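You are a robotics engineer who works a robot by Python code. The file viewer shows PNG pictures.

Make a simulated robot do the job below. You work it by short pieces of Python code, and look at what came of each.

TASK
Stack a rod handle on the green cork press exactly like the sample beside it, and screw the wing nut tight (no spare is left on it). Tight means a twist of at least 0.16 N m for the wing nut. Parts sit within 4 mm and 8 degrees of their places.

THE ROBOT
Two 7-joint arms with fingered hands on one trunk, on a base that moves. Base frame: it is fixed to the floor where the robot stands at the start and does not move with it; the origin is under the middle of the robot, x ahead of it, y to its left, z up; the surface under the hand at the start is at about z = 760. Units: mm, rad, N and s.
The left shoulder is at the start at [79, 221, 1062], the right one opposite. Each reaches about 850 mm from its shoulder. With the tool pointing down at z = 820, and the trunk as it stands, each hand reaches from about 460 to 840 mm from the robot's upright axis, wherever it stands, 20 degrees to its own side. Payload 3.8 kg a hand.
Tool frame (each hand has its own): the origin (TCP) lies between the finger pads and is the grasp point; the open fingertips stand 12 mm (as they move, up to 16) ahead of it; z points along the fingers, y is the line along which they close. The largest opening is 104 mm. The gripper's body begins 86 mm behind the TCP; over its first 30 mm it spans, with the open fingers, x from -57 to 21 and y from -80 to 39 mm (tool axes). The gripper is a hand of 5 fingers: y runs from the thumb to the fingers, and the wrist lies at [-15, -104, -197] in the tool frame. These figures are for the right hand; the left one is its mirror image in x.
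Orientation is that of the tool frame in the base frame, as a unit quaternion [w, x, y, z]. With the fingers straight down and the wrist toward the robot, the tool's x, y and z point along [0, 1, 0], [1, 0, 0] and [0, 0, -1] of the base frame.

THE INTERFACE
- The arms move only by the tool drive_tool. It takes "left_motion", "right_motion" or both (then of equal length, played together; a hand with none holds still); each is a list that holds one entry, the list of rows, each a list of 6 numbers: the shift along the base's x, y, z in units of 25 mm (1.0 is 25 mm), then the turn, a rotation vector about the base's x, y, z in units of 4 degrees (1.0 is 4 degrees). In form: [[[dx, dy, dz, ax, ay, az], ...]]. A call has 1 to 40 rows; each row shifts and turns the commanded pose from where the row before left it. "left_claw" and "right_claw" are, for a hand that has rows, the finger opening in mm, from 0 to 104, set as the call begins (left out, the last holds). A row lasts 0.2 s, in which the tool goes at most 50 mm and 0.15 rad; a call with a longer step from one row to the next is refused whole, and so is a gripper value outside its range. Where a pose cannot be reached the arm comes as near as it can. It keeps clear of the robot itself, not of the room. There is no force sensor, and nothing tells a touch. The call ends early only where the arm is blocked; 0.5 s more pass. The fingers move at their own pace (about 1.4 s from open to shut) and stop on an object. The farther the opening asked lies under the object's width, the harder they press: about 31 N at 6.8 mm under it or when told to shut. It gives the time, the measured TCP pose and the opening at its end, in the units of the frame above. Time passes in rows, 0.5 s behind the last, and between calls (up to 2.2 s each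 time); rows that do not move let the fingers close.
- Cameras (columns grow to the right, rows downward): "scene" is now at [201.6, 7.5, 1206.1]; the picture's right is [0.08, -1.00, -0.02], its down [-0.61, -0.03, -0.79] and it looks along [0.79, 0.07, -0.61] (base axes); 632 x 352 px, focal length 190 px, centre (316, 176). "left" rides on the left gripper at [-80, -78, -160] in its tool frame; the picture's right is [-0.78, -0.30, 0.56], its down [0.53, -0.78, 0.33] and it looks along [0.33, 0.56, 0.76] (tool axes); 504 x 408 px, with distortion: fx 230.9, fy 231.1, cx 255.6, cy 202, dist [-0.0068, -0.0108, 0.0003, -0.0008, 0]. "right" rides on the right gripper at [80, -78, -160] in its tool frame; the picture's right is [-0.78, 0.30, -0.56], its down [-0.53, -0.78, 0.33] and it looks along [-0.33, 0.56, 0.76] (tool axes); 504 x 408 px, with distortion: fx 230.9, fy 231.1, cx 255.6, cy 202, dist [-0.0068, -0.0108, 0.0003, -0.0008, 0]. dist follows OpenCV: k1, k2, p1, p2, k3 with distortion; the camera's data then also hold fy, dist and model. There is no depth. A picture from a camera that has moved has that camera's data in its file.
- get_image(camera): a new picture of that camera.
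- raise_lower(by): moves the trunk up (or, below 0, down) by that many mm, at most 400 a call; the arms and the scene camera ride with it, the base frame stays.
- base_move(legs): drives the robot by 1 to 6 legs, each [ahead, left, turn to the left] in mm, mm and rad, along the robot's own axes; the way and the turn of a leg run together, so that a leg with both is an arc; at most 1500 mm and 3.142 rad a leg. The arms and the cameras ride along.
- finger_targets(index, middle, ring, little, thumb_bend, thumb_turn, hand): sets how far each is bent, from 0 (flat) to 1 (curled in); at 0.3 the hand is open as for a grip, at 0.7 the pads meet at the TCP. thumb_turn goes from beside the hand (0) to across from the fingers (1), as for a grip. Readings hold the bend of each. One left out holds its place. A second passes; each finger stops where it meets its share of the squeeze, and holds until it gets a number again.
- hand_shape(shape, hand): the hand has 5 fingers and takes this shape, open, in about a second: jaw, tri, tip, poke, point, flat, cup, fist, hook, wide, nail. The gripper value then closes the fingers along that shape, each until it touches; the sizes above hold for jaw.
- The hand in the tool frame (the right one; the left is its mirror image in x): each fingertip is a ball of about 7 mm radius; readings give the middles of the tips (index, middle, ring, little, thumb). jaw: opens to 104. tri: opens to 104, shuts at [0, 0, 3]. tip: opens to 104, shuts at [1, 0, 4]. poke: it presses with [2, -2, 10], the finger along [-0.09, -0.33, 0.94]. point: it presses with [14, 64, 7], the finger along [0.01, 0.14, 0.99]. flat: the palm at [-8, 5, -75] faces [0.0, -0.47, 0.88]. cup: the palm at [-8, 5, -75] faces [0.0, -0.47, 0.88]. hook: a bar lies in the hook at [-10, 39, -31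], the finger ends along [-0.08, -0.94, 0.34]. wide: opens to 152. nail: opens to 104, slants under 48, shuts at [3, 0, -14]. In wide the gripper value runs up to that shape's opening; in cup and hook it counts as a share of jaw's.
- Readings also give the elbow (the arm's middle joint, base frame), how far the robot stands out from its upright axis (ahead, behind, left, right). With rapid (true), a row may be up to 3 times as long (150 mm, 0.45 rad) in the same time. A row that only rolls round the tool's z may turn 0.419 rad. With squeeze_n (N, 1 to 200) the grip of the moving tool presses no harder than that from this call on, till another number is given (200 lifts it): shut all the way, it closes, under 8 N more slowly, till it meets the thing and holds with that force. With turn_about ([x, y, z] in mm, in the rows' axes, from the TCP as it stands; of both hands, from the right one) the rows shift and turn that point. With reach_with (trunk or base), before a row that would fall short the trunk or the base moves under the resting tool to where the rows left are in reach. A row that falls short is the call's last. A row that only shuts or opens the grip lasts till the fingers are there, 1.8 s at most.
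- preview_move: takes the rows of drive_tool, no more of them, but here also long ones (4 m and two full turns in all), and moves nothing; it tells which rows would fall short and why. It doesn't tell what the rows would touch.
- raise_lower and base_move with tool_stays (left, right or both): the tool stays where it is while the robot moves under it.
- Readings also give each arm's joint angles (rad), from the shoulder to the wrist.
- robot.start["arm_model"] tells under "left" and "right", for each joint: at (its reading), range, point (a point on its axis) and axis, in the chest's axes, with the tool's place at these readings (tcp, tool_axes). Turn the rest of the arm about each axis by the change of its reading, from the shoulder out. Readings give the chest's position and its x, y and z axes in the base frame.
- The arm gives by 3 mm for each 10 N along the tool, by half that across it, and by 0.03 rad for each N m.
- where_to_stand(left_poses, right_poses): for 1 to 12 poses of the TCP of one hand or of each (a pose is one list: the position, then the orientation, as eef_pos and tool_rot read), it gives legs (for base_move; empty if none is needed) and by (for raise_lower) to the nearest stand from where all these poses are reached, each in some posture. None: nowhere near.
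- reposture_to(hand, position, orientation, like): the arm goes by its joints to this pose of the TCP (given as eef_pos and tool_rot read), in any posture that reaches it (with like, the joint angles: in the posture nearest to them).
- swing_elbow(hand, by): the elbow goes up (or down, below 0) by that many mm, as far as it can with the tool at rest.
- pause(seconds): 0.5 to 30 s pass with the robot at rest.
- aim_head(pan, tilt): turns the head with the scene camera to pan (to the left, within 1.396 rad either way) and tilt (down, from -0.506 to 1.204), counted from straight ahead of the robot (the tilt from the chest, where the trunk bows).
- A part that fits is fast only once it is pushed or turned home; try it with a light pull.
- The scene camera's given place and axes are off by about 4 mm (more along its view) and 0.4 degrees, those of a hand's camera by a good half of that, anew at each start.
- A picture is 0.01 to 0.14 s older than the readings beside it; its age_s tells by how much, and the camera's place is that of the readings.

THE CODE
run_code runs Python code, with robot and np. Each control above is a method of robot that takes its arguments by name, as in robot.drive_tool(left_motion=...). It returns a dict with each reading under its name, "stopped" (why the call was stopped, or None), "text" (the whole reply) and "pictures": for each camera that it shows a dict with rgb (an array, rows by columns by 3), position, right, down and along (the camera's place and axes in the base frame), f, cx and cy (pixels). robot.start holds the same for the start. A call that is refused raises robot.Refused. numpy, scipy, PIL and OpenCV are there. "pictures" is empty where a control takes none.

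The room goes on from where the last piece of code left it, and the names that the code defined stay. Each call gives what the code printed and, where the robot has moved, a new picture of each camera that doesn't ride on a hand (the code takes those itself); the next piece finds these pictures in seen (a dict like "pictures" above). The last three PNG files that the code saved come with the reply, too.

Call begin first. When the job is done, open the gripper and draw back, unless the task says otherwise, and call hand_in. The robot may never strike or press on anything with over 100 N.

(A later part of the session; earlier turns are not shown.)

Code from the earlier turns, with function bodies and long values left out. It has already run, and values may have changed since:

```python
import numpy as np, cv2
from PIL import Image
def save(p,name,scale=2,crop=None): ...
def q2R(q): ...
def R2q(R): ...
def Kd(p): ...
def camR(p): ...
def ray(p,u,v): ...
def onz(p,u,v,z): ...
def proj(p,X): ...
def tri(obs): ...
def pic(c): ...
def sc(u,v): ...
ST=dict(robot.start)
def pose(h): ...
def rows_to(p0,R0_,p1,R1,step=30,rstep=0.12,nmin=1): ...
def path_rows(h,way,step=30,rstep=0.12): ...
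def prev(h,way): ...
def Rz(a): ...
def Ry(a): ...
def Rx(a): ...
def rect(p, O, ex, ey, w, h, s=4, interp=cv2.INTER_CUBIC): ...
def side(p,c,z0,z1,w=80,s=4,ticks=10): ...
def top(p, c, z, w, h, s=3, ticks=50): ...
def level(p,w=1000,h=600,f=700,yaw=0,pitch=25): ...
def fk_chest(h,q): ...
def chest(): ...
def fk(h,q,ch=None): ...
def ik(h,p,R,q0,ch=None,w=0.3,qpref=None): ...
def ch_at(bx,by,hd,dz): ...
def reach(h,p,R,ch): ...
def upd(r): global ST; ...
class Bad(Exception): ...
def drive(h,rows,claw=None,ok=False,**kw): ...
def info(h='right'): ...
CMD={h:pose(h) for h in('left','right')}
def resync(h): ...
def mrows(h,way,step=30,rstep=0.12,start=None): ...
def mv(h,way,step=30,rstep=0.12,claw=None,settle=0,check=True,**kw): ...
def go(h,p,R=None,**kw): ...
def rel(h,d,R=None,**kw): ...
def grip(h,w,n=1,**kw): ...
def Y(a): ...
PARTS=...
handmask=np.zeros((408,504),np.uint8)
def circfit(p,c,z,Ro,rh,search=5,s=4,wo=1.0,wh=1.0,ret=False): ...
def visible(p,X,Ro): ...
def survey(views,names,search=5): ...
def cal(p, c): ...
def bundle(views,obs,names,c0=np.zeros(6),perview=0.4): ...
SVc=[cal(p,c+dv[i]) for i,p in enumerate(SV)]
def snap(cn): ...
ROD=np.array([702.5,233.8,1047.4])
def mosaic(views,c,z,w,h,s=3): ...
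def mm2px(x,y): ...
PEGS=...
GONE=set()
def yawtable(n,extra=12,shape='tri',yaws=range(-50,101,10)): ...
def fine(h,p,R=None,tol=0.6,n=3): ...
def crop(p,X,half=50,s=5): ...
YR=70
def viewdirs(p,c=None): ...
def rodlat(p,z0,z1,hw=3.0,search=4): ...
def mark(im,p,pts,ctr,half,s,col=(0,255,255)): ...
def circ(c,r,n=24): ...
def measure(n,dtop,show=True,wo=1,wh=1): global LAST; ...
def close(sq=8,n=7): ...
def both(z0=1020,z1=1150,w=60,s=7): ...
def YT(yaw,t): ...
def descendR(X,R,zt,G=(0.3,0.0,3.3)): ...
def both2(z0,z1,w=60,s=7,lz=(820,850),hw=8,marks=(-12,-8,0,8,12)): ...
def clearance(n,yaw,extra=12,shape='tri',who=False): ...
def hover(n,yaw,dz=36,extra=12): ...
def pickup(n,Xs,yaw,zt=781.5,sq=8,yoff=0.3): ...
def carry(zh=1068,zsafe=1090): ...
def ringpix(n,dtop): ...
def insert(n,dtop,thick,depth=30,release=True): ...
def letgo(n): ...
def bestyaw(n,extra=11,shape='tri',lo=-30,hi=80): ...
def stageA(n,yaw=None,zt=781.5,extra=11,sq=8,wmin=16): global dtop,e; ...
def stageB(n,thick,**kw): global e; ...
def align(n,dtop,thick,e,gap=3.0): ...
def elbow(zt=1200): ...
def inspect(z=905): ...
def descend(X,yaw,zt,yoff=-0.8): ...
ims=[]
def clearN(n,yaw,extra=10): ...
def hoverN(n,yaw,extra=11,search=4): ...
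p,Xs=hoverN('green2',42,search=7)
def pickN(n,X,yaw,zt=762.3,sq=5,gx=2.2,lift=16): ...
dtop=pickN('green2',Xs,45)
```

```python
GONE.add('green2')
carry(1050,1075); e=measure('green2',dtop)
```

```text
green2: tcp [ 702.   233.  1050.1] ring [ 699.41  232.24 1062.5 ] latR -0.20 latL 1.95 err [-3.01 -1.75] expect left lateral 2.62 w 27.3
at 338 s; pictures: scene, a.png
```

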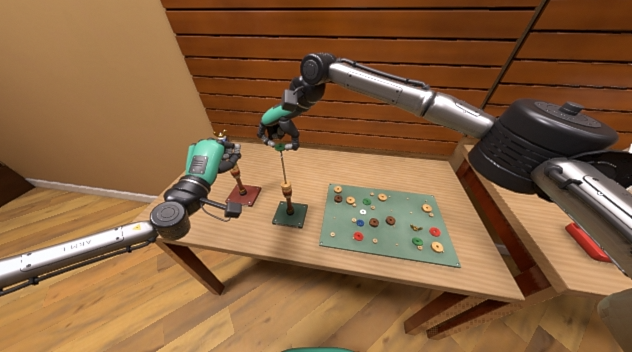

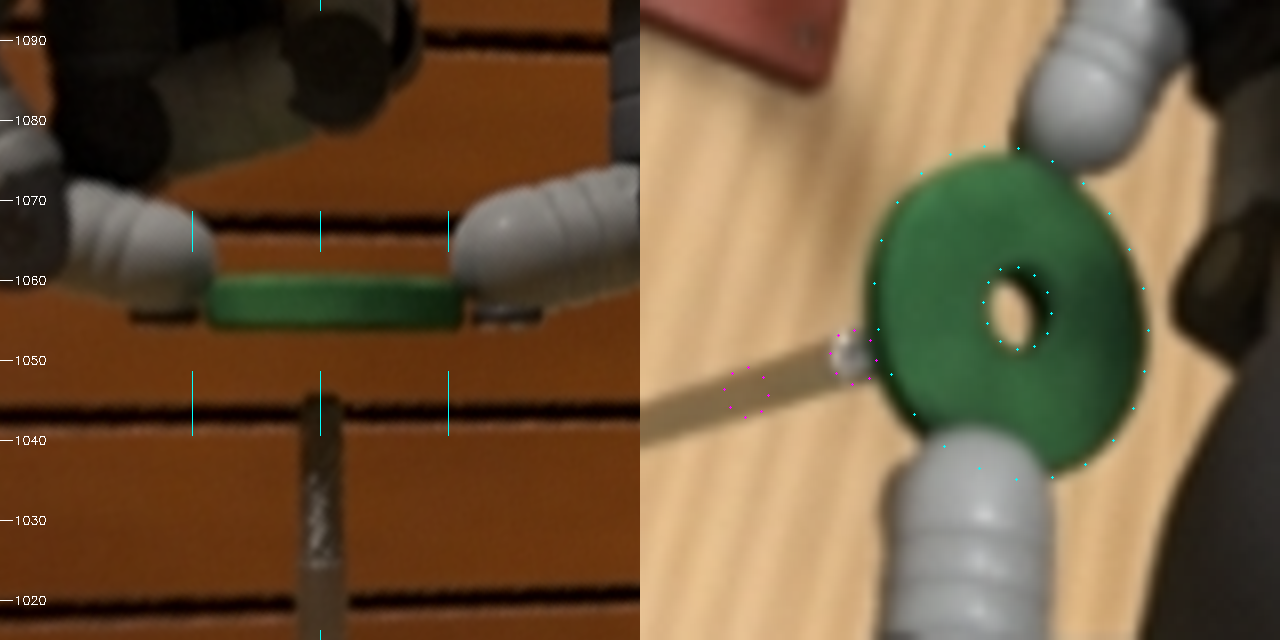

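```python
stageB('green2',6.5,depth=18)
Image.open('a.png').resize((640,960)).save('a.png')
```

```text
green2: tcp [ 705.3  234.9 1043.7] ring [ 703.18  233.51 1056.1 ] latR 0.10 latL 2.30 err [ 0.64 -0.2 ] expect left lateral -0.02 w 27.0
green2: tcp [ 705.9  234.  1034.9] ring [ 701.63  232.44 1047.3 ] latR 0.85 latL 2.30 err [-1.2  -0.58] expect left lateral 0.93 w 27.3
shift px [-1.37  0.41] went 8.799999999999955
green2: tcp [ 704.8  235.3 1023.3] ring [ 701.21  234.21 1035.7 ] latR 0.55 latL 2.40 err [-1.51  0.91] expect left lateral -0.38 w 26.8
at 346 s; pictures: scene, b.png, a.png
```

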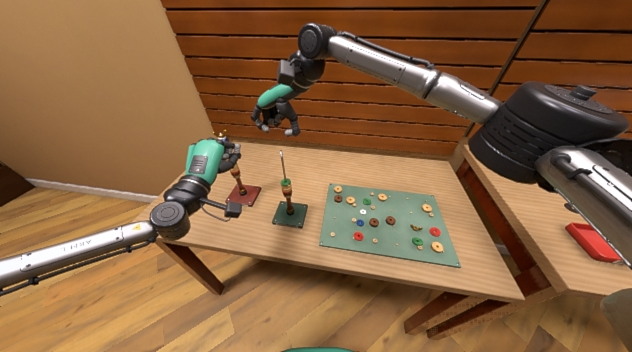

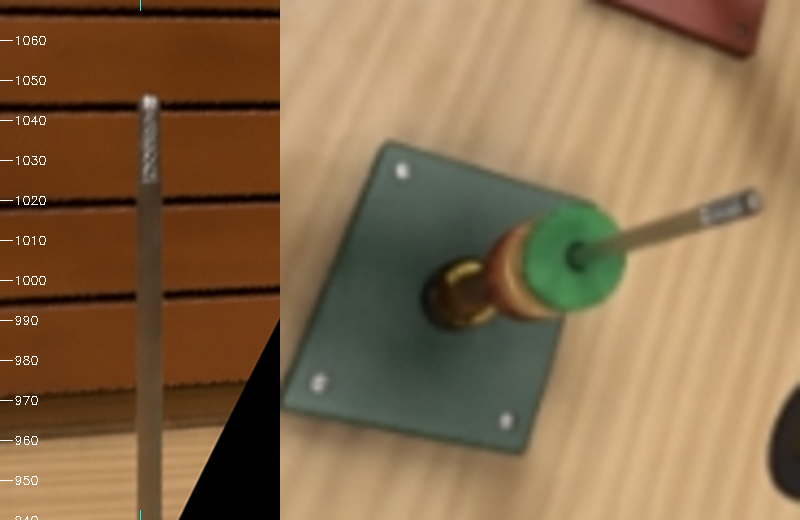

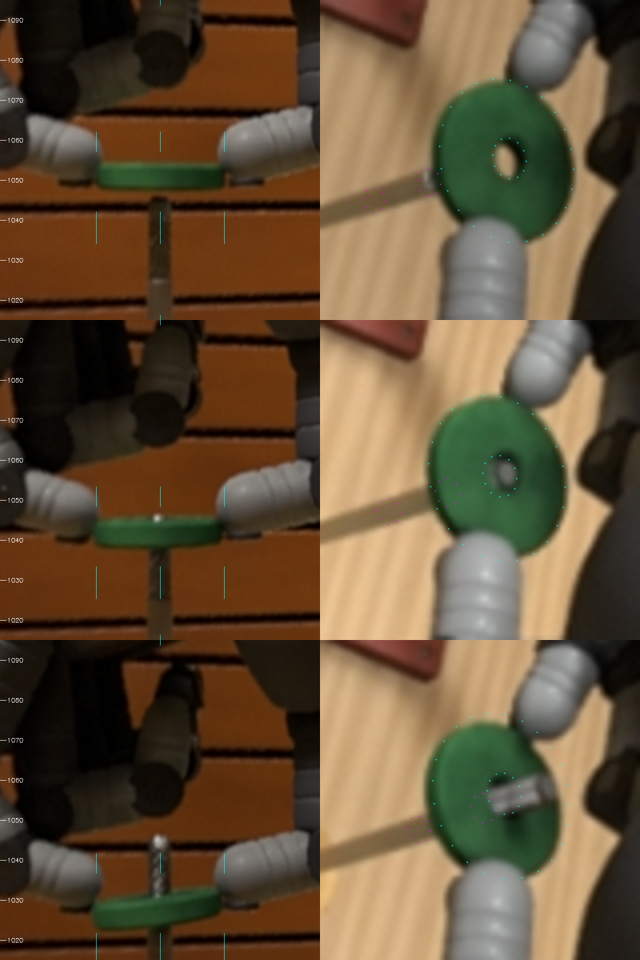

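```python
def reset_hand(shape):
    go('right',(695,150,1090),Y(YR),step=30); elbow()
    if ST['right_shape']!=shape: upd(robot.hand_shape(shape=shape,hand='right'))
reset_hand('tri')
print(yawtable('brown3',11)); 
stageA('brown3' if max(clearance('brown3',a,11) for a in range(-30,81,5))>4 else 'brown4',zt=782.3)
n=[m for m in('brown3','brown4') if m in GONE][0]; stageB(n,13)
Image.open('a.png').resize((640,960)).save('a.png')
```

```text
-50:7 -40:11 -30:16 -20:16 -10:12 0:8 10:6 20:6 30:9 40:6 50:1 60:-3 70:-5 80:-4 90:-2 100:-4
brown3 yaw 35 clear (np.float64(7.64979128658436), 'white')
brown3 seen [659.31 -58.84 781.28] was [657.81 -59.28 781.28] tcp [656.  -59.5 817.6] 41.9
target [658.8  -58.89 782.3 ] at [659.  -58.1 782.1] cmd-meas [ 1.5   0.54 -0.62]
closed 25.4 [[9.3, 17.5, 3.6], [-9.1, 19.0, 3.7], [-0.3, -22.1, 3.8]] [659.3 -58.3 782.1]
lifted 25.1 dtop -0.82
brown3: tcp [ 702.   234.4 1068.3] ring [ 703.34  234.22 1067.48] latR 0.60 latL 2.30 err [0.6  0.97] expect left lateral -1.12 w 24.8
brown3: tcp [ 702.7  232.7 1064.7] ring [ 701.37  233.58 1063.88] latR -0.15 latL 2.45 err [-1.07 -0.36] expect left lateral 0.68 w 24.8
brown3: tcp [ 703.   232.6 1064.3] ring [ 701.68  233.58 1063.48] latR -0.20 latL 2.45 err [-0.74 -0.4 ] expect left lateral 0.62 w 24.8
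brown3: tcp [ 702.3  232.7 1054.2] ring [ 702.78  233.59 1053.38] latR 0.30 latL 2.45 err [0.17 0.07] expect left lateral -0.12 w 24.8
shift px [0.01 0.15] went 10.099999999999909
brown3: tcp [ 702.9  232.2 1031.8] ring [ 703.53  233.76 1030.98] latR 0.95 latL 2.70 err [0.65 0.83] expect left lateral -0.99 w 24.8
at 369 s; pictures: scene, p.png, b.png, a.png
```

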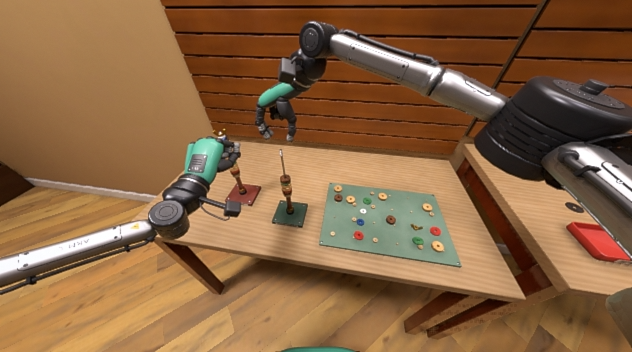

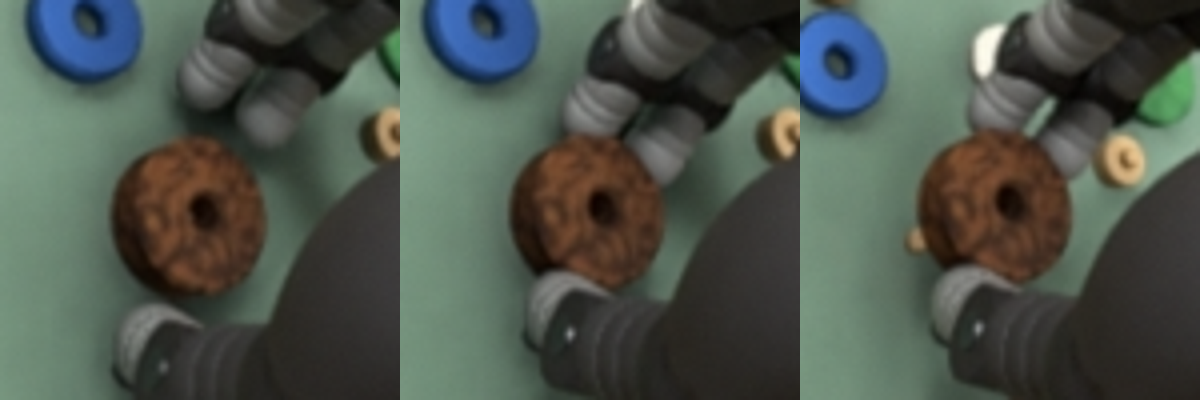

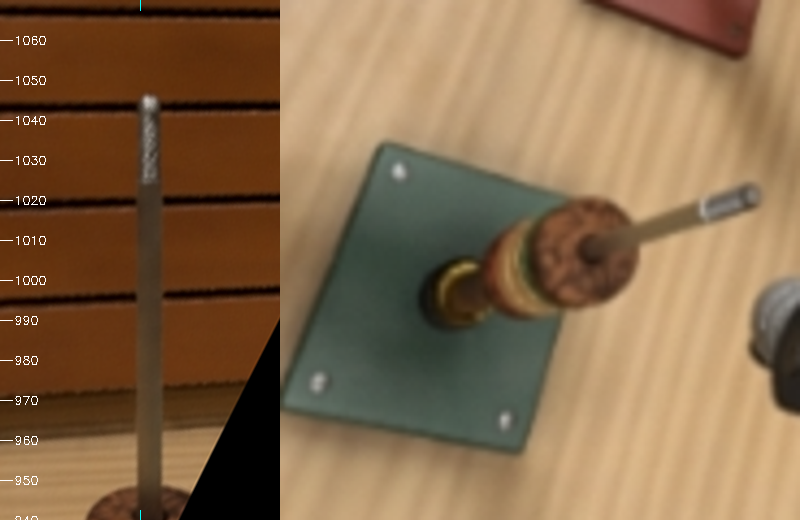

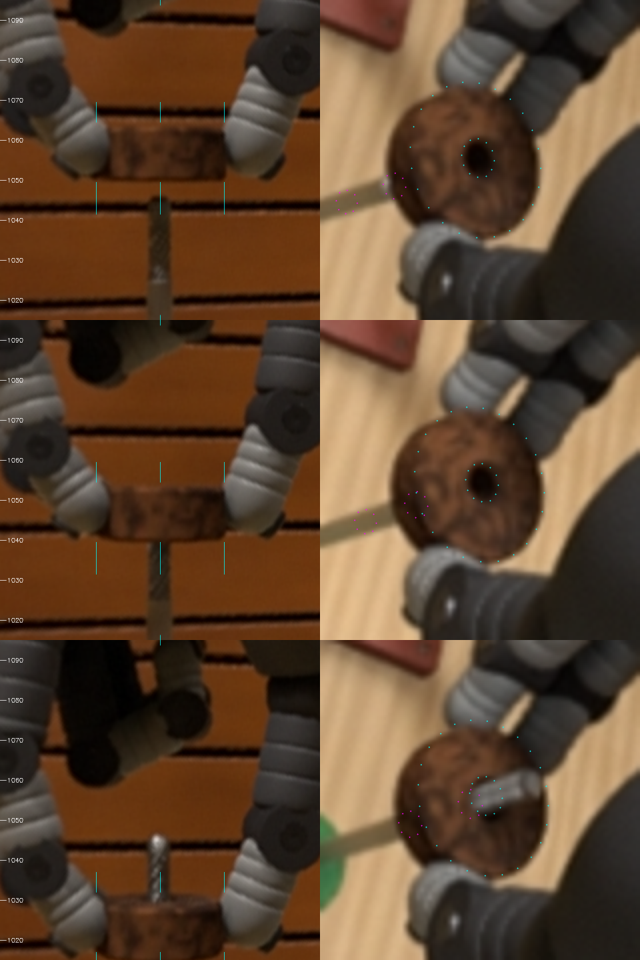

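```python
PEGS.append((658,-59,2.5))
PED={}
for k,(x,y) in dict(a=(736,-3),b=(669,8),c=(724,-71),d=(792,-82),f=(613,86),g=(690,-272)).items():
    o=[];o2=[]
    for p in SVc:
        if visible(p,(x,y,776),7):
            o.append((p,*proj(p,circfit(p,(x,y),776,7,2.5,3,wh=0)[0])[0]))
    X_,res=tri(o); PED[k]=X_
    for p,_,_ in o: o2.append((p,*proj(p,circfit(p,X_[:2],780,2.3,2.5,1.5,wh=0)[0])[0]))
    print(k,X_,res,tri(o2))
print([(a,clearN('green1',a)[0]) for a in range(-70,101,10)])
for k in 'cdf':
    old=list(PEGS); PEGS[:]=[q for q in PEGS if np.hypot(q[0]-PED[k][0],q[1]-PED[k][1])>5]
    PARTS['tmp']=[*PED[k][:2],782.3,16,4]; GONE.add('green1')
    print(k,'nail',[(a,float(clearN('tmp',a)[0])) for a in range(-70,101,10)]); print('  tri',yawtable('tmp',11,'tri',range(-70,101,10)))
    GONE.discard('green1'); del PARTS['tmp']; PEGS[:]=old
```

```text
a [736.46  -3.76 777.02] [0.12, 0.04, 0.03, 0.26, 0.23, 0.11, 0.07, 0.11, 0.16] (array([736.28,  -3.63, 780.89]), [0.19, 0.26, 0.1, 0.14, 0.3, 0.2, 0.24, 0.41, 0.2])
b [669.35   7.64 777.01] [0.09, 0.15, 0.06, 0.23, 0.02, 0.14, 0.03, 0.07, 0.08] (array([669.62,   7.57, 775.49]), [0.2, 0.4, 0.99, 0.21, 0.39, 0.74, 0.17, 0.34, 0.38])
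c [724.84 -70.9  776.81] [0.01, 0.07, 0.15, 0.06, 0.1, 0.04, 0.01, 0.08, 0.09] (array([725.02, -71.02, 774.86]), [0.3, 0.2, 0.04, 0.6, 0.38, 0.11, 0.09, 0.11, 0.13])
d [791.75 -82.49 776.62] [0.09, 0.2, 0.18, 0.42, 0.03, 0.2, 0.15, 0.25, 0.4] (array([792.08, -82.41, 778.83]), [0.88, 1.03, 2.01, 1.07, 0.77, 1.74, 0.19, 0.69, 1.02])
f [613.85  86.1  777.87] [0.21, 0.03, 0.2, 0.16] (array([613.84,  86.15, 777.09]), [0.5, 0.27, 0.19, 0.35])
g [ 690.3  -272.39  776.22] [0.13, 0.1, 0.04] (array([ 690.2 , -272.14,  774.78]), [0.8, 0.59, 0.33])
[(-70, np.float64(-14.7)), (-60, np.float64(-7.0)), (-50, np.float64(-4.2)), (-40, np.float64(-12.0)), (-30, np.float64(-16.0)), (-20, np.float64(-13.5)), (-10, np.float64(-4.2)), (0, np.float64(0.2)), (10, np.float64(-5.4)), (20, np.float64(-10.8)), (30, np.float64(-13.7)), (40, np.float64(-8.9)), (50, np.float64(-3.4)), (60, np.float64(1.9)), (70, np.float64(-4.7)), (80, np.float64(-12.7)), (90, np.float64(-15.0)), (100, np.float64(-12.6))]
c nail [(-70, -14.8), (-60, -16.3), (-50, -11.8), (-40, -12.1), (-30, -5.7), (-20, 2.0), (-10, -1.9), (0, 1.2), (10, 8.8), (20, 5.4), (30, -0.7), (40, -2.7), (50, 0.7), (60, 7.7), (70, 2.6), (80, -1.2), (90, -0.0), (100, -7.1)]
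  tri -70:-6 -60:-7 -50:-4 -40:1 -30:6 -20:12 -10:14 0:18 10:22 20:22 30:20 40:18 50:14 60:10 70:5 80:0 90:-3 100:-5
d nail [(-70, 5.7), (-60, 9.8), (-50, 13.8), (-40, 17.6), (-30, 10.1), (-20, 2.4), (-10, -1.3), (0, 1.9), (10, 5.8), (20, 0.8), (30, -4.9), (40, -11.2), (50, -17.9), (60, -24.3), (70, -18.0), (80, -11.3), (90, -4.9), (100, 0.7)]
  tri -70:-2 -60:2 -50:6 -40:10 -30:14 -20:18 -10:15 0:10 10:6 20:1 30:-4 40:-10 50:-15 60:-17 70:-15 80:-10 90:-4 100:1
f nail [(-70, 16.2), (-60, 24.7), (-50, 26.0), (-40, 21.7), (-30, 12.6), (-20, 4.7), (-10, 1.3), (0, 5.3), (10, 13.3), (20, 22.5), (30, 31.8), (40, 31.2), (50, 21.8), (60, 12.8), (70, 5.0), (80, 1.8), (90, 5.2), (100, 9.2)]
  tri -70:28 -60:31 -50:30 -40:27 -30:26 -20:26 -10:28 0:26 10:26 20:27 30:30 40:34 50:31 60:27 70:25 80:24 90:25 100:28
at 369 s; pictures: none, as the robot has not moved
```

```python
def pickN(n,X,yaw,zt=762.0,sq=5,gx=2.2,lift=16):
    R=Y(yaw); T=np.array([X[0],X[1],zt])-R@np.array([gx,-0.3,0])
    off=CMD['right'][0]-pose('right')[0]
    go('right',T+off+[0,0,16],R,step=12,settle=1)
    off=0.5*off+0.5*(CMD['right'][0]-pose('right')[0])
    go('right',T+off+[0,0,5],R,step=5,settle=1)
    off=0.4*off+0.6*(CMD['right'][0]-pose('right')[0])
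    go('right',T+off,R,step=2.5,settle=1)
    print('target',T,'at',pose('right')[0],'cmd-meas',CMD['right'][0]-pose('right')[0])
    p1=snap('right'); grip('right',0,n=1,squeeze_n=sq); drive('right',[[0]*6]*6)
    print('closed',ST['right_width'],[ST['right_fingertips'][i] for i in(0,4)],pose('right')[0]); p2=snap('right'); dtop=PARTS[n][2]-p2['tcp'][2]
    rel('right',(0,0,lift+2),step=8,settle=1); print('lifted',ST['right_width'],'dtop',dtop); p3=snap('right')
    Image.fromarray(np.hstack([crop(q,q['tcp']+[0,0,12],45,4) for q in (p1,p2,p3)])).save('p.png')
    return dtop
def localfix(p,near,skip=(),rad=110):
    ds=[]
    refs=[(m,v) for m,v in PARTS.items() if m not in GONE and m not in skip and m not in('nut','green3')]+[(k,[*v[:2],776.8,7,0]) for k,v in PED.items() if k not in skip]
    for m,v in refs:
        if np.hypot(v[0]-near[0],v[1]-near[1])<rad and visible2(p,v[:3],v[3]):
            X,s_=circfit(p,v[:2],v[2],v[3],v[4] or 2,2,wh=1 if v[4] else 0); ds.append(X[:2]-np.array(v[:2]))
    ds=np.array(ds); print(' refs',ds.round(1).tolist())
    return np.median(ds,axis=0) if len(ds) else np.zeros(2)
handmask2=np.zeros((408,504),np.uint8)
cv2.fillPoly(handmask2,[np.array([(250,180),(315,145),(380,165),(504,250),(504,408),(395,408),(345,320),(235,345),(222,320),(222,200)])],1)
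def visible2(p,X,Ro):
    global handmask
    h=handmask; handmask=handmask2; v=visible(p,X,Ro); handmask=h; return v
def over_ped(n,k,dtop):
    _,_,_,Ro,rh=PARTS[n]; p=snap('right'); C,_=circfit(p,p['tcp'][:2]+(p['R']@[2.2,-1,0])[:2],p['tcp'][2]+dtop,Ro,rh,4)
    d=localfix(p,PED[k],skip=(n,k)); e=C[:2]-d-PED[k][:2]; print('ring',C,'fix',d,'err',e,'w',ST['right_width'])
    im=crop(p,C,45,6); mark(im,p,np.vstack([circ(C,Ro),circ(C,rh,10)]),C,45,6); mark(im,p,circ([*(PED[k][:2]+d),776.5],7,12),C,45,6,(255,0,255))
    return e,im,C
reset_hand('nail')
n='green1'; p,Xs=hoverN(n,62,extra=10); Xs[:2]-=localfix(p,Xs,skip=(n,))*0.5
dtop=pickN(n,Xs,62)
assert ST['right_width']>22
d=PED['c'][:2]-np.array(PARTS[n][:2]); rel('right',(d[0],d[1],0),step=15,settle=2)
e,im,C=over_ped(n,'c',dtop); Image.fromarray(im).save('a.png')
```

```text
green1 seen [753.85 -53.54 776.05] was [753.9  -54.95 776.05] tcp [752.9 -54.6 788.3] 42.5
 refs [[0.6, 1.5], [0.3, 1.4], [0.1, 1.4], [0.4, 1.6]]
target [755.75 -55.03 762.  ] at [757.3 -55.5 763.5] cmd-meas [-0.66  0.1  -2.18]
closed 28.4 [[3.7, 20.3, -14.7], [1.4, -22.1, -15.4]] [755.8 -56.6 762.8]
lifted 28.1 dtop 13.254465408083433
 refs [[0.9, 0.2], [0.7, -0.4], [0.7, 0.2]]
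ring [722.67 -70.8  794.05] fix [0.73 0.2 ] err [-2.91 -0.11] w 28.1
at 381 s; pictures: scene, p.png, a.png
```

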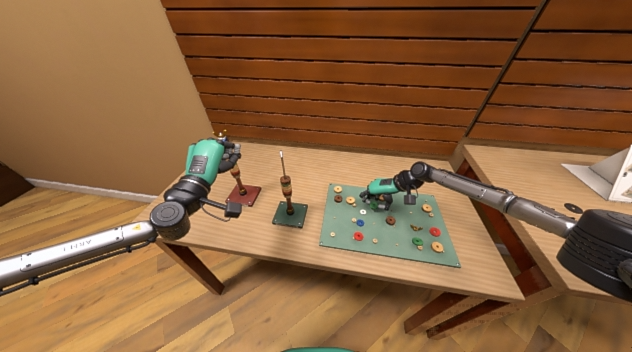

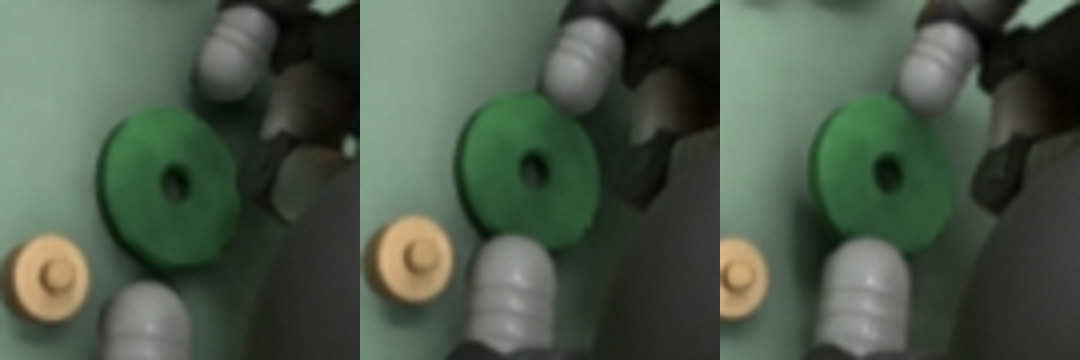

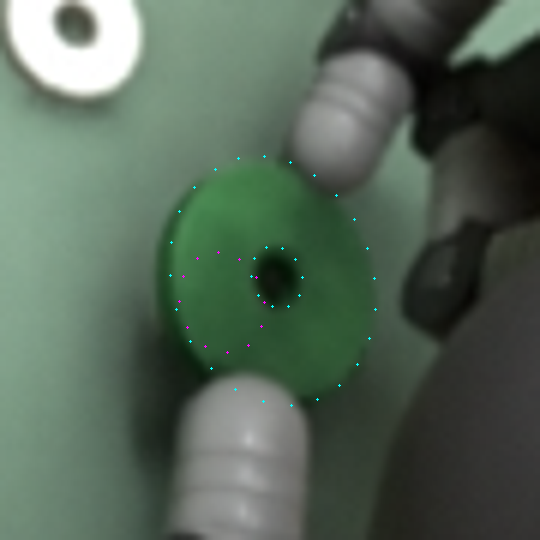

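```python
dtop=12.3
def set_on_ped(n,k,dtop,thick,e):
    ztop=776.3+thick
    rel('right',(-e[0]*.9,-e[1]*.9,ztop+6-dtop-pose('right')[0][2]),step=5,settle=1)
    e,im1,C=over_ped(n,k,dtop)
    if np.linalg.norm(e)>1.3:
        rel('right',(-e[0]*.8,-e[1]*.8,0),settle=1); e,im1,C=over_ped(n,k,dtop)
    rel('right',(-e[0]*.6,-e[1]*.6,ztop-0.7-C[2]),step=3,settle=1)
    e,im2,C=over_ped(n,k,dtop)
    grip('right',2*PARTS[n][3]+10,n=1); rel('right',(0,0,20),step=10,settle=1)
    p=snap('right'); X,_=circfit(p,PED[k][:2],ztop,PARTS[n][3],PARTS[n][4],5); d=localfix(p,PED[k],skip=(n,k)); print('now at',X,'rel ped',X[:2]-d-PED[k][:2])
    im3=crop(p,X,45,6); mark(im3,p,np.vstack([circ(X,PARTS[n][3]),circ(X,4,10)]),X,45,6)
    Image.fromarray(np.hstack([im1,im2,im3])).save('a.png')
    PARTS[n][:3]=[X[0]-d[0],X[1]-d[1],ztop]
    PEGS[:]=[q for q in PEGS if np.hypot(q[0]-PED[k][0],q[1]-PED[k][1])>5]
set_on_ped('green1','c',dtop,6.5,np.array([-2.3,0.05]))
```

```text
refs [[1.4, 1.0], [1.3, 0.4], [1.2, 0.9]]
ring [726.97 -69.71 787.1 ] fix [1.3  0.92] err [0.82 0.28] w 28.1
 refs [[1.2, -1.3], [1.1, -0.9], [1.1, -1.5]]
ring [725.57 -72.05 782.5 ] fix [ 1.07 -1.3 ] err [-0.34  0.15] w 28.1
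 refs [[0.1, 0.5], [-0.1, -0.1], [-0.1, 0.6]]
now at [724.93 -71.24 782.8 ] rel ped [ 0.2  -0.88]
at 385 s; pictures: scene, a.png
```

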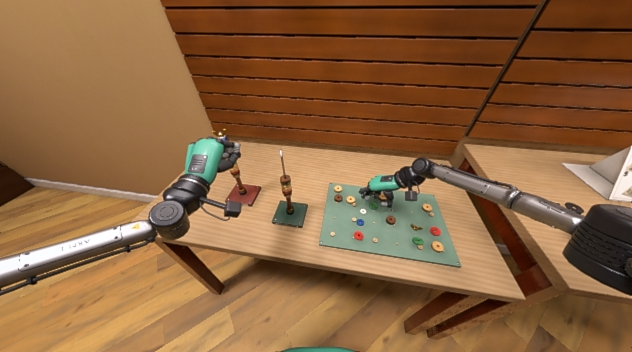

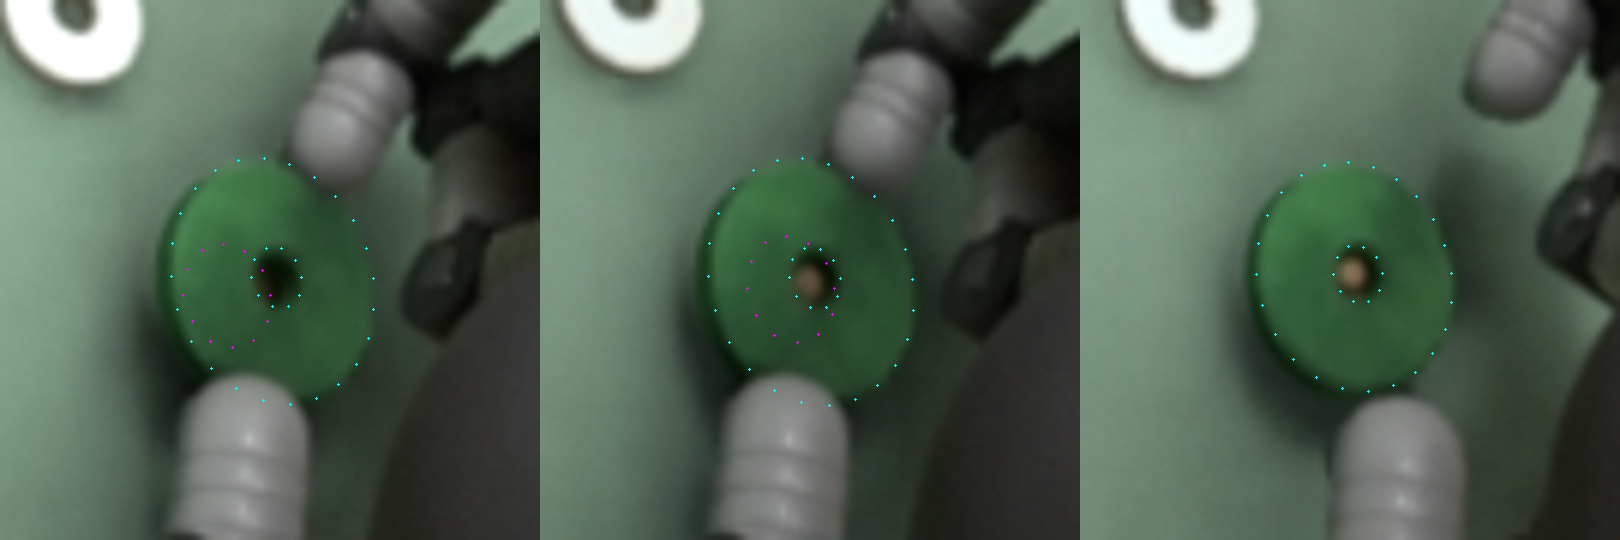

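```python
def totri():
    p=CMD['right'][0]; go('right',(p[0],p[1],860),step=25); upd(robot.hand_shape(shape='tri',hand='right'))
totri(); PARTS['green1'][2]=782.5
stageA('green1',yaw=30,zt=783.0); PEGS.append((*PED['c'][:2],7))
stageB('green1',6.5,depth=28)
Image.open('a.png').resize((640,960)).save('a.png')
```

```text
green1 yaw 30 clear (np.float64(19.44987631865788), 'brown4')
green1 seen [725.43 -71.16 782.5 ] was [725.04 -71.78 782.5 ] tcp [725.5 -72.2 819.3] 42.3
target [725.5  -71.32 783.  ] at [725.9 -71.9 782.7] cmd-meas [0.62 0.91 0.56]
closed 25.9 [[8.8, 18.8, 4.2], [-8.8, 18.7, 4.1], [-0.1, -20.8, 2.6]] [725.8 -72.3 782.5]
lifted 25.9 dtop 0.0
green1: tcp [ 702.7  234.4 1068.1] ring [ 700.01  234.54 1068.1 ] latR -0.95 latL 2.45 err [-2.12 -0.14] expect left lateral 0.82 w 25.0
green1: tcp [ 703.   234.  1057.9] ring [ 700.16  233.13 1057.9 ] latR -0.05 latL 2.15 err [-2.32 -0.72] expect left lateral 1.43 w 25.0
green1: tcp [ 705.1  233.9 1056.1] ring [ 702.23  233.78 1056.1 ] latR -0.30 latL 2.65 err [-0.15 -0.29] expect left lateral 0.33 w 25.0
green1: tcp [ 705.6  232.8 1046.8] ring [ 702.47  233.03 1046.8 ] latR 0.85 latL 2.20 err [-0.37  0.01] expect left lateral 0.11 w 25.4
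shift px [-0.02 -0.07] went 9.299999999999955
green1: tcp [ 704.6  233.4 1025.8] ring [ 702.91  234.27 1025.8 ] latR 0.80 latL 2.35 err [0.09 1.21] expect left lateral -1.17 w 24.8
at 407 s; pictures: scene, p.png, b.png, a.png
```

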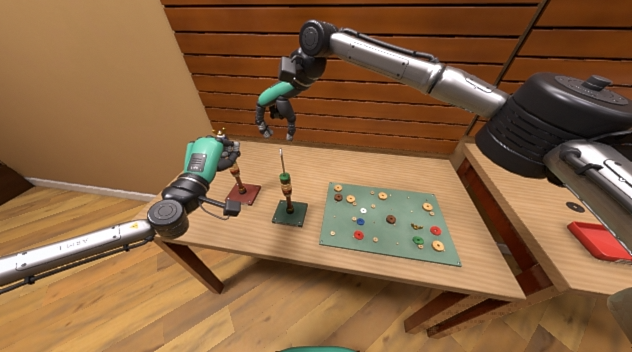

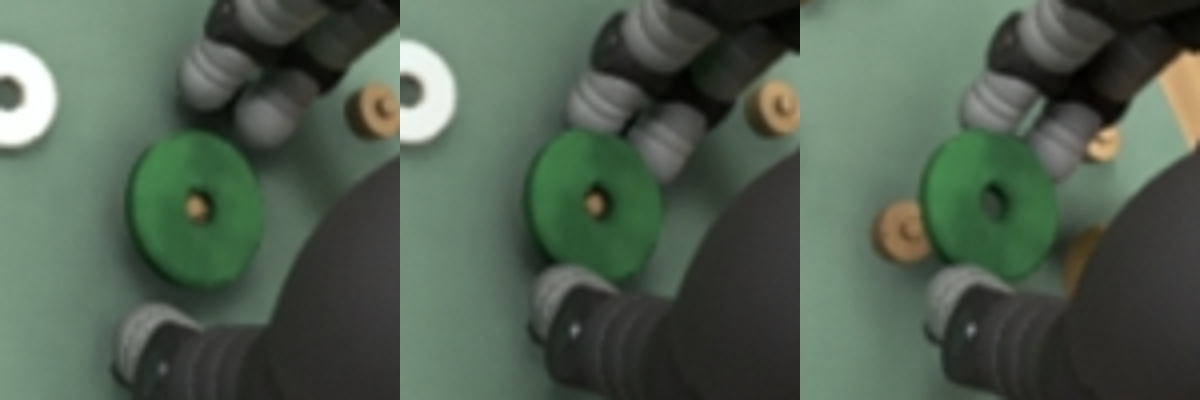

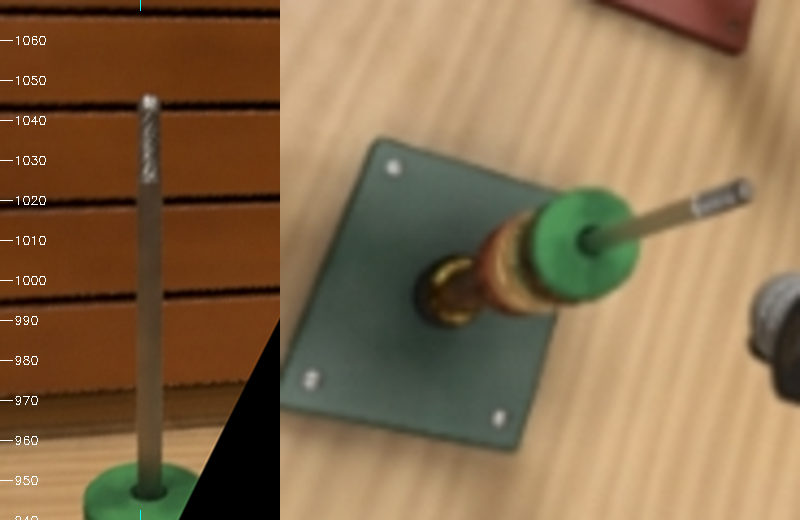

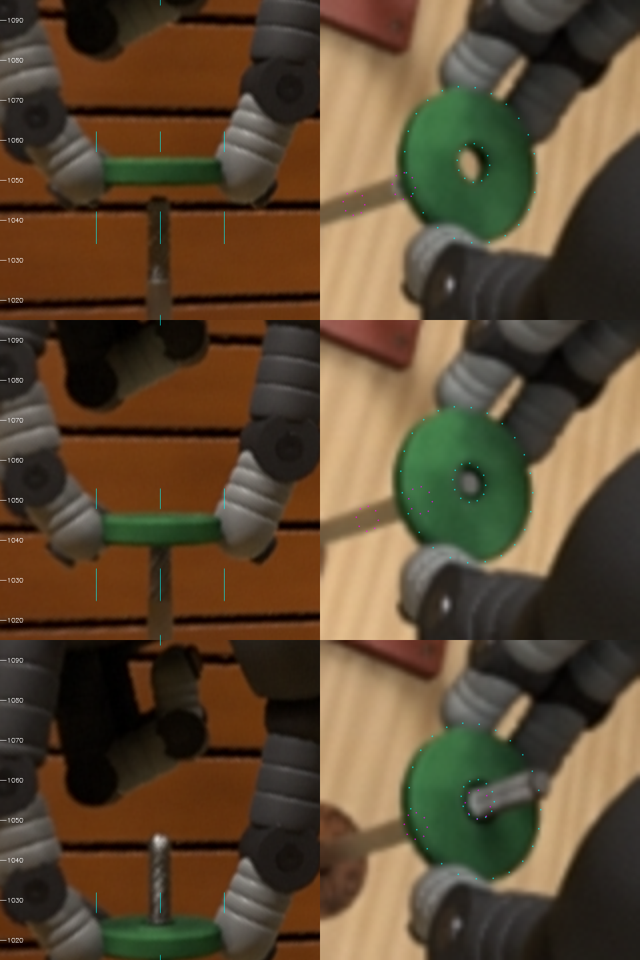

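```python
STACK=951.
def measure(n,dtop,show=True,wo=1,wh=1):
    _,_,_,Ro,rh=PARTS[n]
    Rp=snap('right'); L=snap('left'); t=Rp['tcp']
    C,s_=circfit(Rp,t[:2],t[2]+dtop,Ro,rh,4,wo=wo,wh=wh)
    dR,eR=viewdirs(Rp); dL,eL=viewdirs(L)
    zlo=max(975,STACK+3); latR=rodlat(Rp,zlo,max(1010,zlo+12),search=2.5); latL=rodlat(L,max(1005,STACK+6),max(1024,STACK+12))
    rod=ROD+eR*latR; e=(C-rod); e[2]=0
    print(f'{n}: tcp {t} ring {C} latR {latR:.2f} latL {latL:.2f} err {e[:2]} expL {e@eL:.2f} w {ST["right_width"]}')
    a=side(L,ROD+eL*latL,1005,1085,80,8)
    for dx in (-Ro,Ro,0): cv2.line(a,(int(320+dx*8),int((1085-C[2]+22)*8)),(int(320+dx*8),int((1085-C[2]+14)*8)),(0,255,255),1); cv2.line(a,(int(320+dx*8),int((1085-C[2]-6)*8)),(int(320+dx*8),int((1085-C[2]-1)*8)),(0,255,255),1)
    b=crop(Rp,t,40,8); mark(b,Rp,np.vstack([circ(C,Ro),circ(C,rh,12)]),t,40,8); mark(b,Rp,np.vstack([circ([rod[0],rod[1],z],3,8) for z in(1026,zlo)]),t,40,8,(255,0,255))
    global LAST; LAST=(Rp,L,np.hstack([a,b]))
    if show: Image.fromarray(LAST[2]).save('a.png')
    return e
for n in('tan1','tan2','tan3','tan6','tan7'): print(n,yawtable(n,11))
outs=[]
for n in('tan3','tan1'):
    reset_hand('tri'); stageA(n,zt=782.3); stageB(n,13); STACK+=13.2
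    outs.append(np.array(Image.open('a.png').resize((640,960))))
Image.fromarray(np.hstack(outs)).save('a.png')
```

```text
tan1 -50:11 -40:5 -30:-0 -20:-5 -10:-8 0:-8 10:-6 20:-2 30:4 40:9 50:15 60:19 70:23 80:24 90:20 100:16
tan2 -50:12 -40:12 -30:8 -20:4 -10:1 0:-3 10:-7 20:-12 30:-15 40:-11 50:-7 60:-8 70:-7 80:-5 90:-8 100:-8
tan3 -50:-4 -40:0 -30:4 -20:8 -10:12 0:12 10:8 20:3 30:-2 40:-5 50:-4 60:-1 70:-4 80:-5 90:-4 100:-9
tan6 -50:5 -40:3 -30:3 -20:5 -10:3 0:3 10:4 20:2 30:-1 40:-3 50:-4 60:-4 70:-2 80:1 90:2 100:4
tan7 -50:5 -40:3 -30:3 -20:-1 -10:-5 0:-10 10:-14 20:-11 30:-7 40:-2 50:2 60:6 70:10 80:14 90:18 100:15
tan3 yaw 10 clear (np.float64(7.880684138941458), 'peg')
tan3 seen [ 771.23 -116.61  781.62] was [ 771.75 -117.2   781.62] tcp [ 772.2 -117.8  818.4] 42.6
target [ 771.79 -116.85  782.3 ] at [ 773.  -117.1  782.3] cmd-meas [-0.09  0.7   0.67]
closed 24.3 [[8.8, 17.4, 3.8], [-9.0, 19.3, 4.7], [0.0, -21.1, 3.0]] [ 773.1 -117.   782.5]
lifted 24.3 dtop -0.88
tan3: tcp [ 701.9  233.6 1067.9] ring [ 702.65  231.98 1067.02] latR 0.05 latL 2.25 err [ 0.13 -1.77] expL 1.64 w 22.9
tan3: tcp [ 701.7  233.8 1064. ] ring [ 703.04  231.55 1063.12] latR 0.95 latL 2.65 err [ 0.17 -1.38] expL 1.25 w 22.9
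tan3: tcp [ 700.8  235.2 1064.7] ring [ 704.42  233.68 1063.82] latR 0.20 latL 2.35 err [1.84 0.07] expL -0.66 w 22.9
tan3: tcp [ 701.2  235.1 1064.5] ring [ 704.82  233.58 1063.62] latR 0.95 latL 2.30 err [1.96 0.66] expL -1.25 w 23.3
tan3: tcp [ 700.6  233.6 1064.7] ring [ 702.37  233.47 1063.82] latR -0.20 latL 2.30 err [-0.06 -0.51] expL 0.50 w 23.3
tan3: tcp [ 699.2  235.2 1054.5] ring [ 701.94  233.29 1053.62] latR 0.20 latL 2.35 err [-0.64 -0.32] expL 0.51 w 23.4
shift px [0.02 0.04] went 10.200000000000045
tan3: tcp [ 700.3  235.4 1030.6] ring [ 701.88  233.73 1029.72] latR 1.20 latL -4.00 err [-1.06  1.04] expL -0.65 w 23.1
elbow [467.4, -193.6, 1200.7] [1.672, 0.496, -1.316, 1.463, 1.712, -1.206, -0.269] [ 693.   150.3 1089.9] [ 695.  150. 1090.]
tan1 yaw 40 clear (np.float64(9.078424321632518), 'brown1')
tan1 seen [814.31  52.48 782.32] was [814.72  51.42 782.32] tcp [815.4  50.9 818.2] 41.6
target [814.75  52.14 782.3 ] at [814.2  52.7 783.9] cmd-meas [1.24 0.01 0.04]
closed 25.7 [[9.4, 17.6, 3.5], [-9.1, 18.9, 3.6], [1.2, -22.0, 2.9]] [814.1  52.6 783.9]
lifted 25.7 dtop -1.58
tan1: tcp [ 704.3  233.1 1068.6] ring [ 703.86  232.48 1067.02] latR -0.05 latL 2.35 err [ 1.38 -1.36] expL 0.84 w 25.7
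tan1: tcp [ 702.1  234.2 1063.9] ring [ 702.72  233.33 1062.32] latR 0.05 latL 2.10 err [ 0.2  -0.42] expL 0.33 w 25.7
tan1: tcp [ 702.9  234.2 1056.1] ring [ 702.24  234.35 1054.52] latR -0.55 latL 2.25 err [-0.05  0.04] expL -0.02 w 25.7
shift px [ 0.   -0.02] went 7.800000000000182
tan1: tcp [ 702.2  234.2 1032.3] ring [ 702.64  234.05 1030.72] latR -0.05 latL 2.85 err [0.16 0.2 ] expL -0.24 w 25.2
at 455 s; pictures: scene, p.png, b.png, a.png
```

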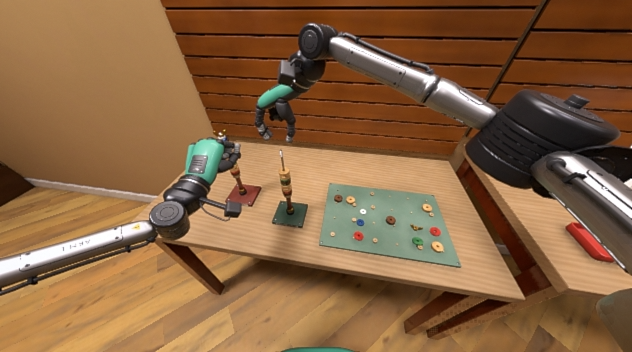

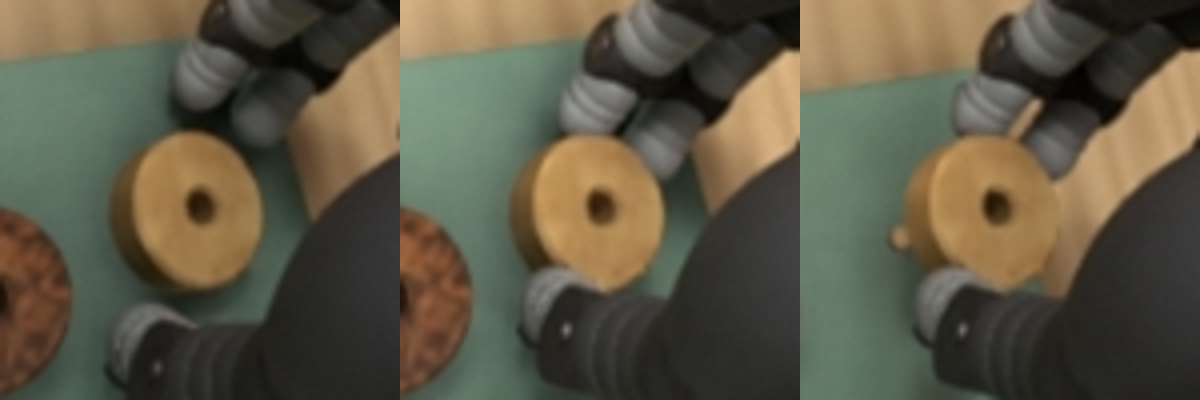

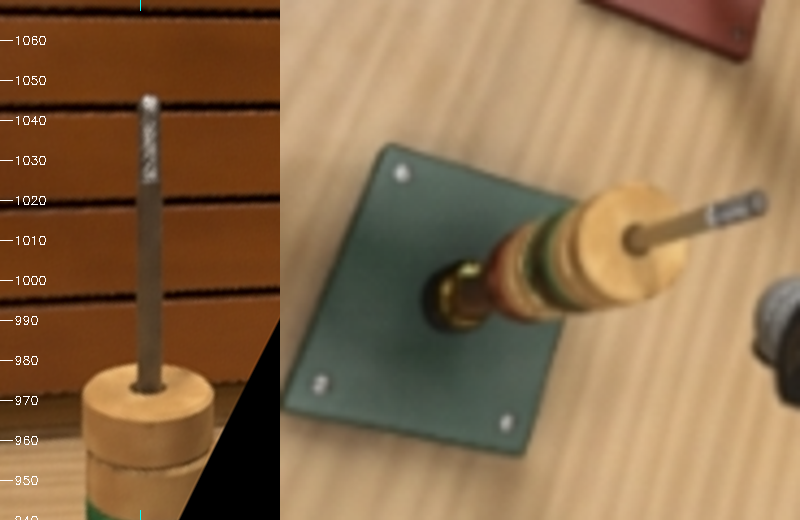

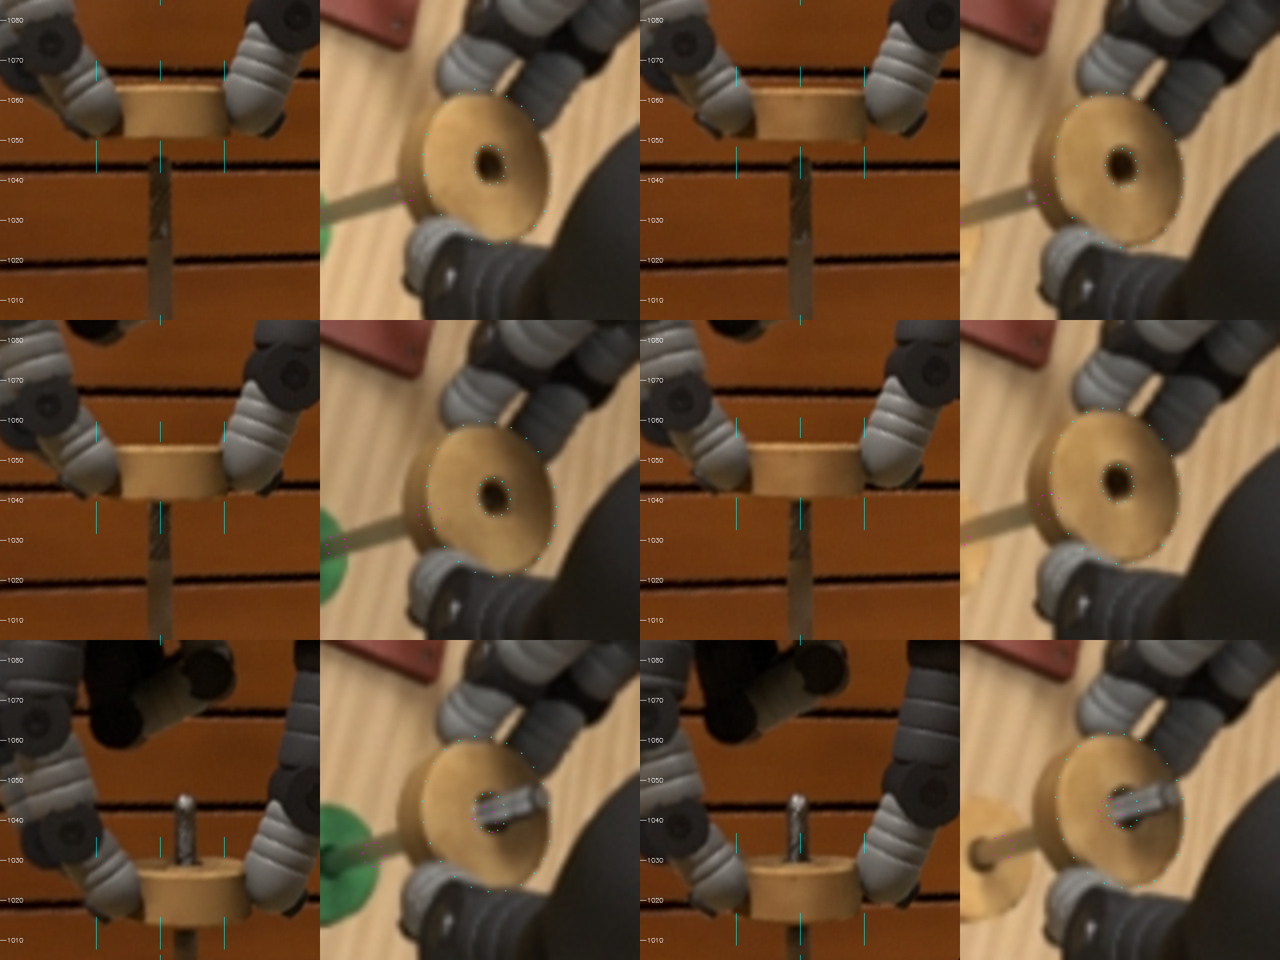

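```python
PEGS.append((815,51,2.5))
print(ik('right',np.array([717,-267,782]),Y(60),ST['right_joint angles']))
outs=[]
for n,yaw in(('tan2',-30),('tan7',60)):
    reset_hand('tri'); stageA(n,yaw=yaw,zt=782.3); stageB(n,13); STACK+=13.2
    outs.append(np.array(Image.open('a.png').resize((640,960))))
Image.fromarray(np.hstack(outs)).save('a.png')
```

```text
(array([ 1.04,  0.85, -1.09,  0.75,  1.98, -1.12, -1.47]), 0.001423898600695754)
tan2 yaw -30 clear (np.float64(8.14567759995915), 'peg')
tan2 seen [755.44   9.   782.17] was [756.68   8.65 782.17] tcp [756.9   7.3 818.1] 43.1
target [756.32   8.67 782.3 ] at [755.8   8.9 782.7] cmd-meas [ 1.54  0.34 -1.12]
closed 23.2 [[9.7, 18.8, 4.1], [-7.7, 17.7, 4.0], [-0.8, -21.2, 2.7]] [755.8   8.8 783. ]
lifted 22.5 dtop -0.83
tan2: tcp [ 703.6  233.8 1068.9] ring [ 700.87  232.42 1068.07] latR 1.05 latL 2.55 err [-2.05 -0.41] expL 1.05 w 22.5
tan2: tcp [ 705.7  235.  1064.3] ring [ 701.58  234.13 1063.47] latR -0.10 latL 2.45 err [-0.89  0.24] expL 0.06 w 22.5
tan2: tcp [ 705.6  235.1 1064.4] ring [ 701.55  234.25 1063.57] latR -0.15 latL 2.55 err [-0.89  0.31] expL -0.01 w 22.5
tan2: tcp [ 705.6  233.9 1064. ] ring [ 702.93  232.78 1063.17] latR 0.55 latL 2.45 err [ 0.21 -0.52] expL 0.43 w 22.5
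tan2: tcp [ 705.4  233.4 1054.2] ring [ 702.99  232.49 1053.37] latR 0.55 latL 2.70 err [ 0.27 -0.81] expL 0.68 w 22.5
shift px [-0.13  0.03] went 9.799999999999955
tan2: tcp [ 705.   234.6 1031.4] ring [ 703.88  233.72 1030.57] latR -0.30 latL 3.45 err [ 1.5  -0.35] expL -0.15 w 22.5
tan7 yaw 60 clear (np.float64(6.169440788956937), 'peg')
tan7 seen [ 716.5  -264.86  781.57] was [ 717.27 -266.59  781.57] tcp [ 716.9 -266.8  819.6] 41.2
target [ 717.03 -265.47  782.3 ] at [ 716.9 -264.6  783. ] cmd-meas [ 0.74 -0.19 -1.93]
closed 21.5 [[9.7, 14.7, 4.2], [-8.5, 19.7, 3.3], [-0.3, -21.1, 3.2]] [ 716.9 -264.2  782.9]
lifted 21.6 dtop -1.33
tan7: tcp [ 702.   234.  1070.4] ring [ 704.62  232.94 1069.07] latR -0.30 latL 2.15 err [ 2.24 -1.14] expL 0.36 w 20.3
tan7: tcp [ 700.7  234.6 1064.3] ring [ 703.58  234.97 1062.97] latR -1.40 latL 2.45 err [ 1.6  -0.13] expL -0.39 w 20.3
tan7: tcp [ 699.6  235.8 1064. ] ring [ 703.12  235.08 1062.67] latR -0.80 latL 2.35 err [0.91 0.53] expL -0.80 w 20.3
tan7: tcp [ 699.4  234.6 1063.6] ring [ 701.82  232.59 1062.27] latR 0.40 latL 2.30 err [-0.84 -0.84] expL 1.07 w 20.3
tan7: tcp [ 700.2  235.5 1063.9] ring [ 702.58  233.99 1062.57] latR -0.05 latL 2.45 err [0.1  0.14] expL -0.17 w 20.3
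tan7: tcp [ 699.9  234.1 1055.4] ring [ 702.79  234.21 1054.07] latR -0.35 latL 2.40 err [0.42 0.09] expL -0.22 w 20.3
shift px [-0.02 -0.08] went 8.5
tan7: tcp [ 699.8  234.7 1031.8] ring [ 703.14  233.07 1030.47] latR 2.45 latL -2.30 err [-0.3   1.53] expL -1.36 w 20.2
at 506 s; pictures: scene, p.png, b.png, a.png
```

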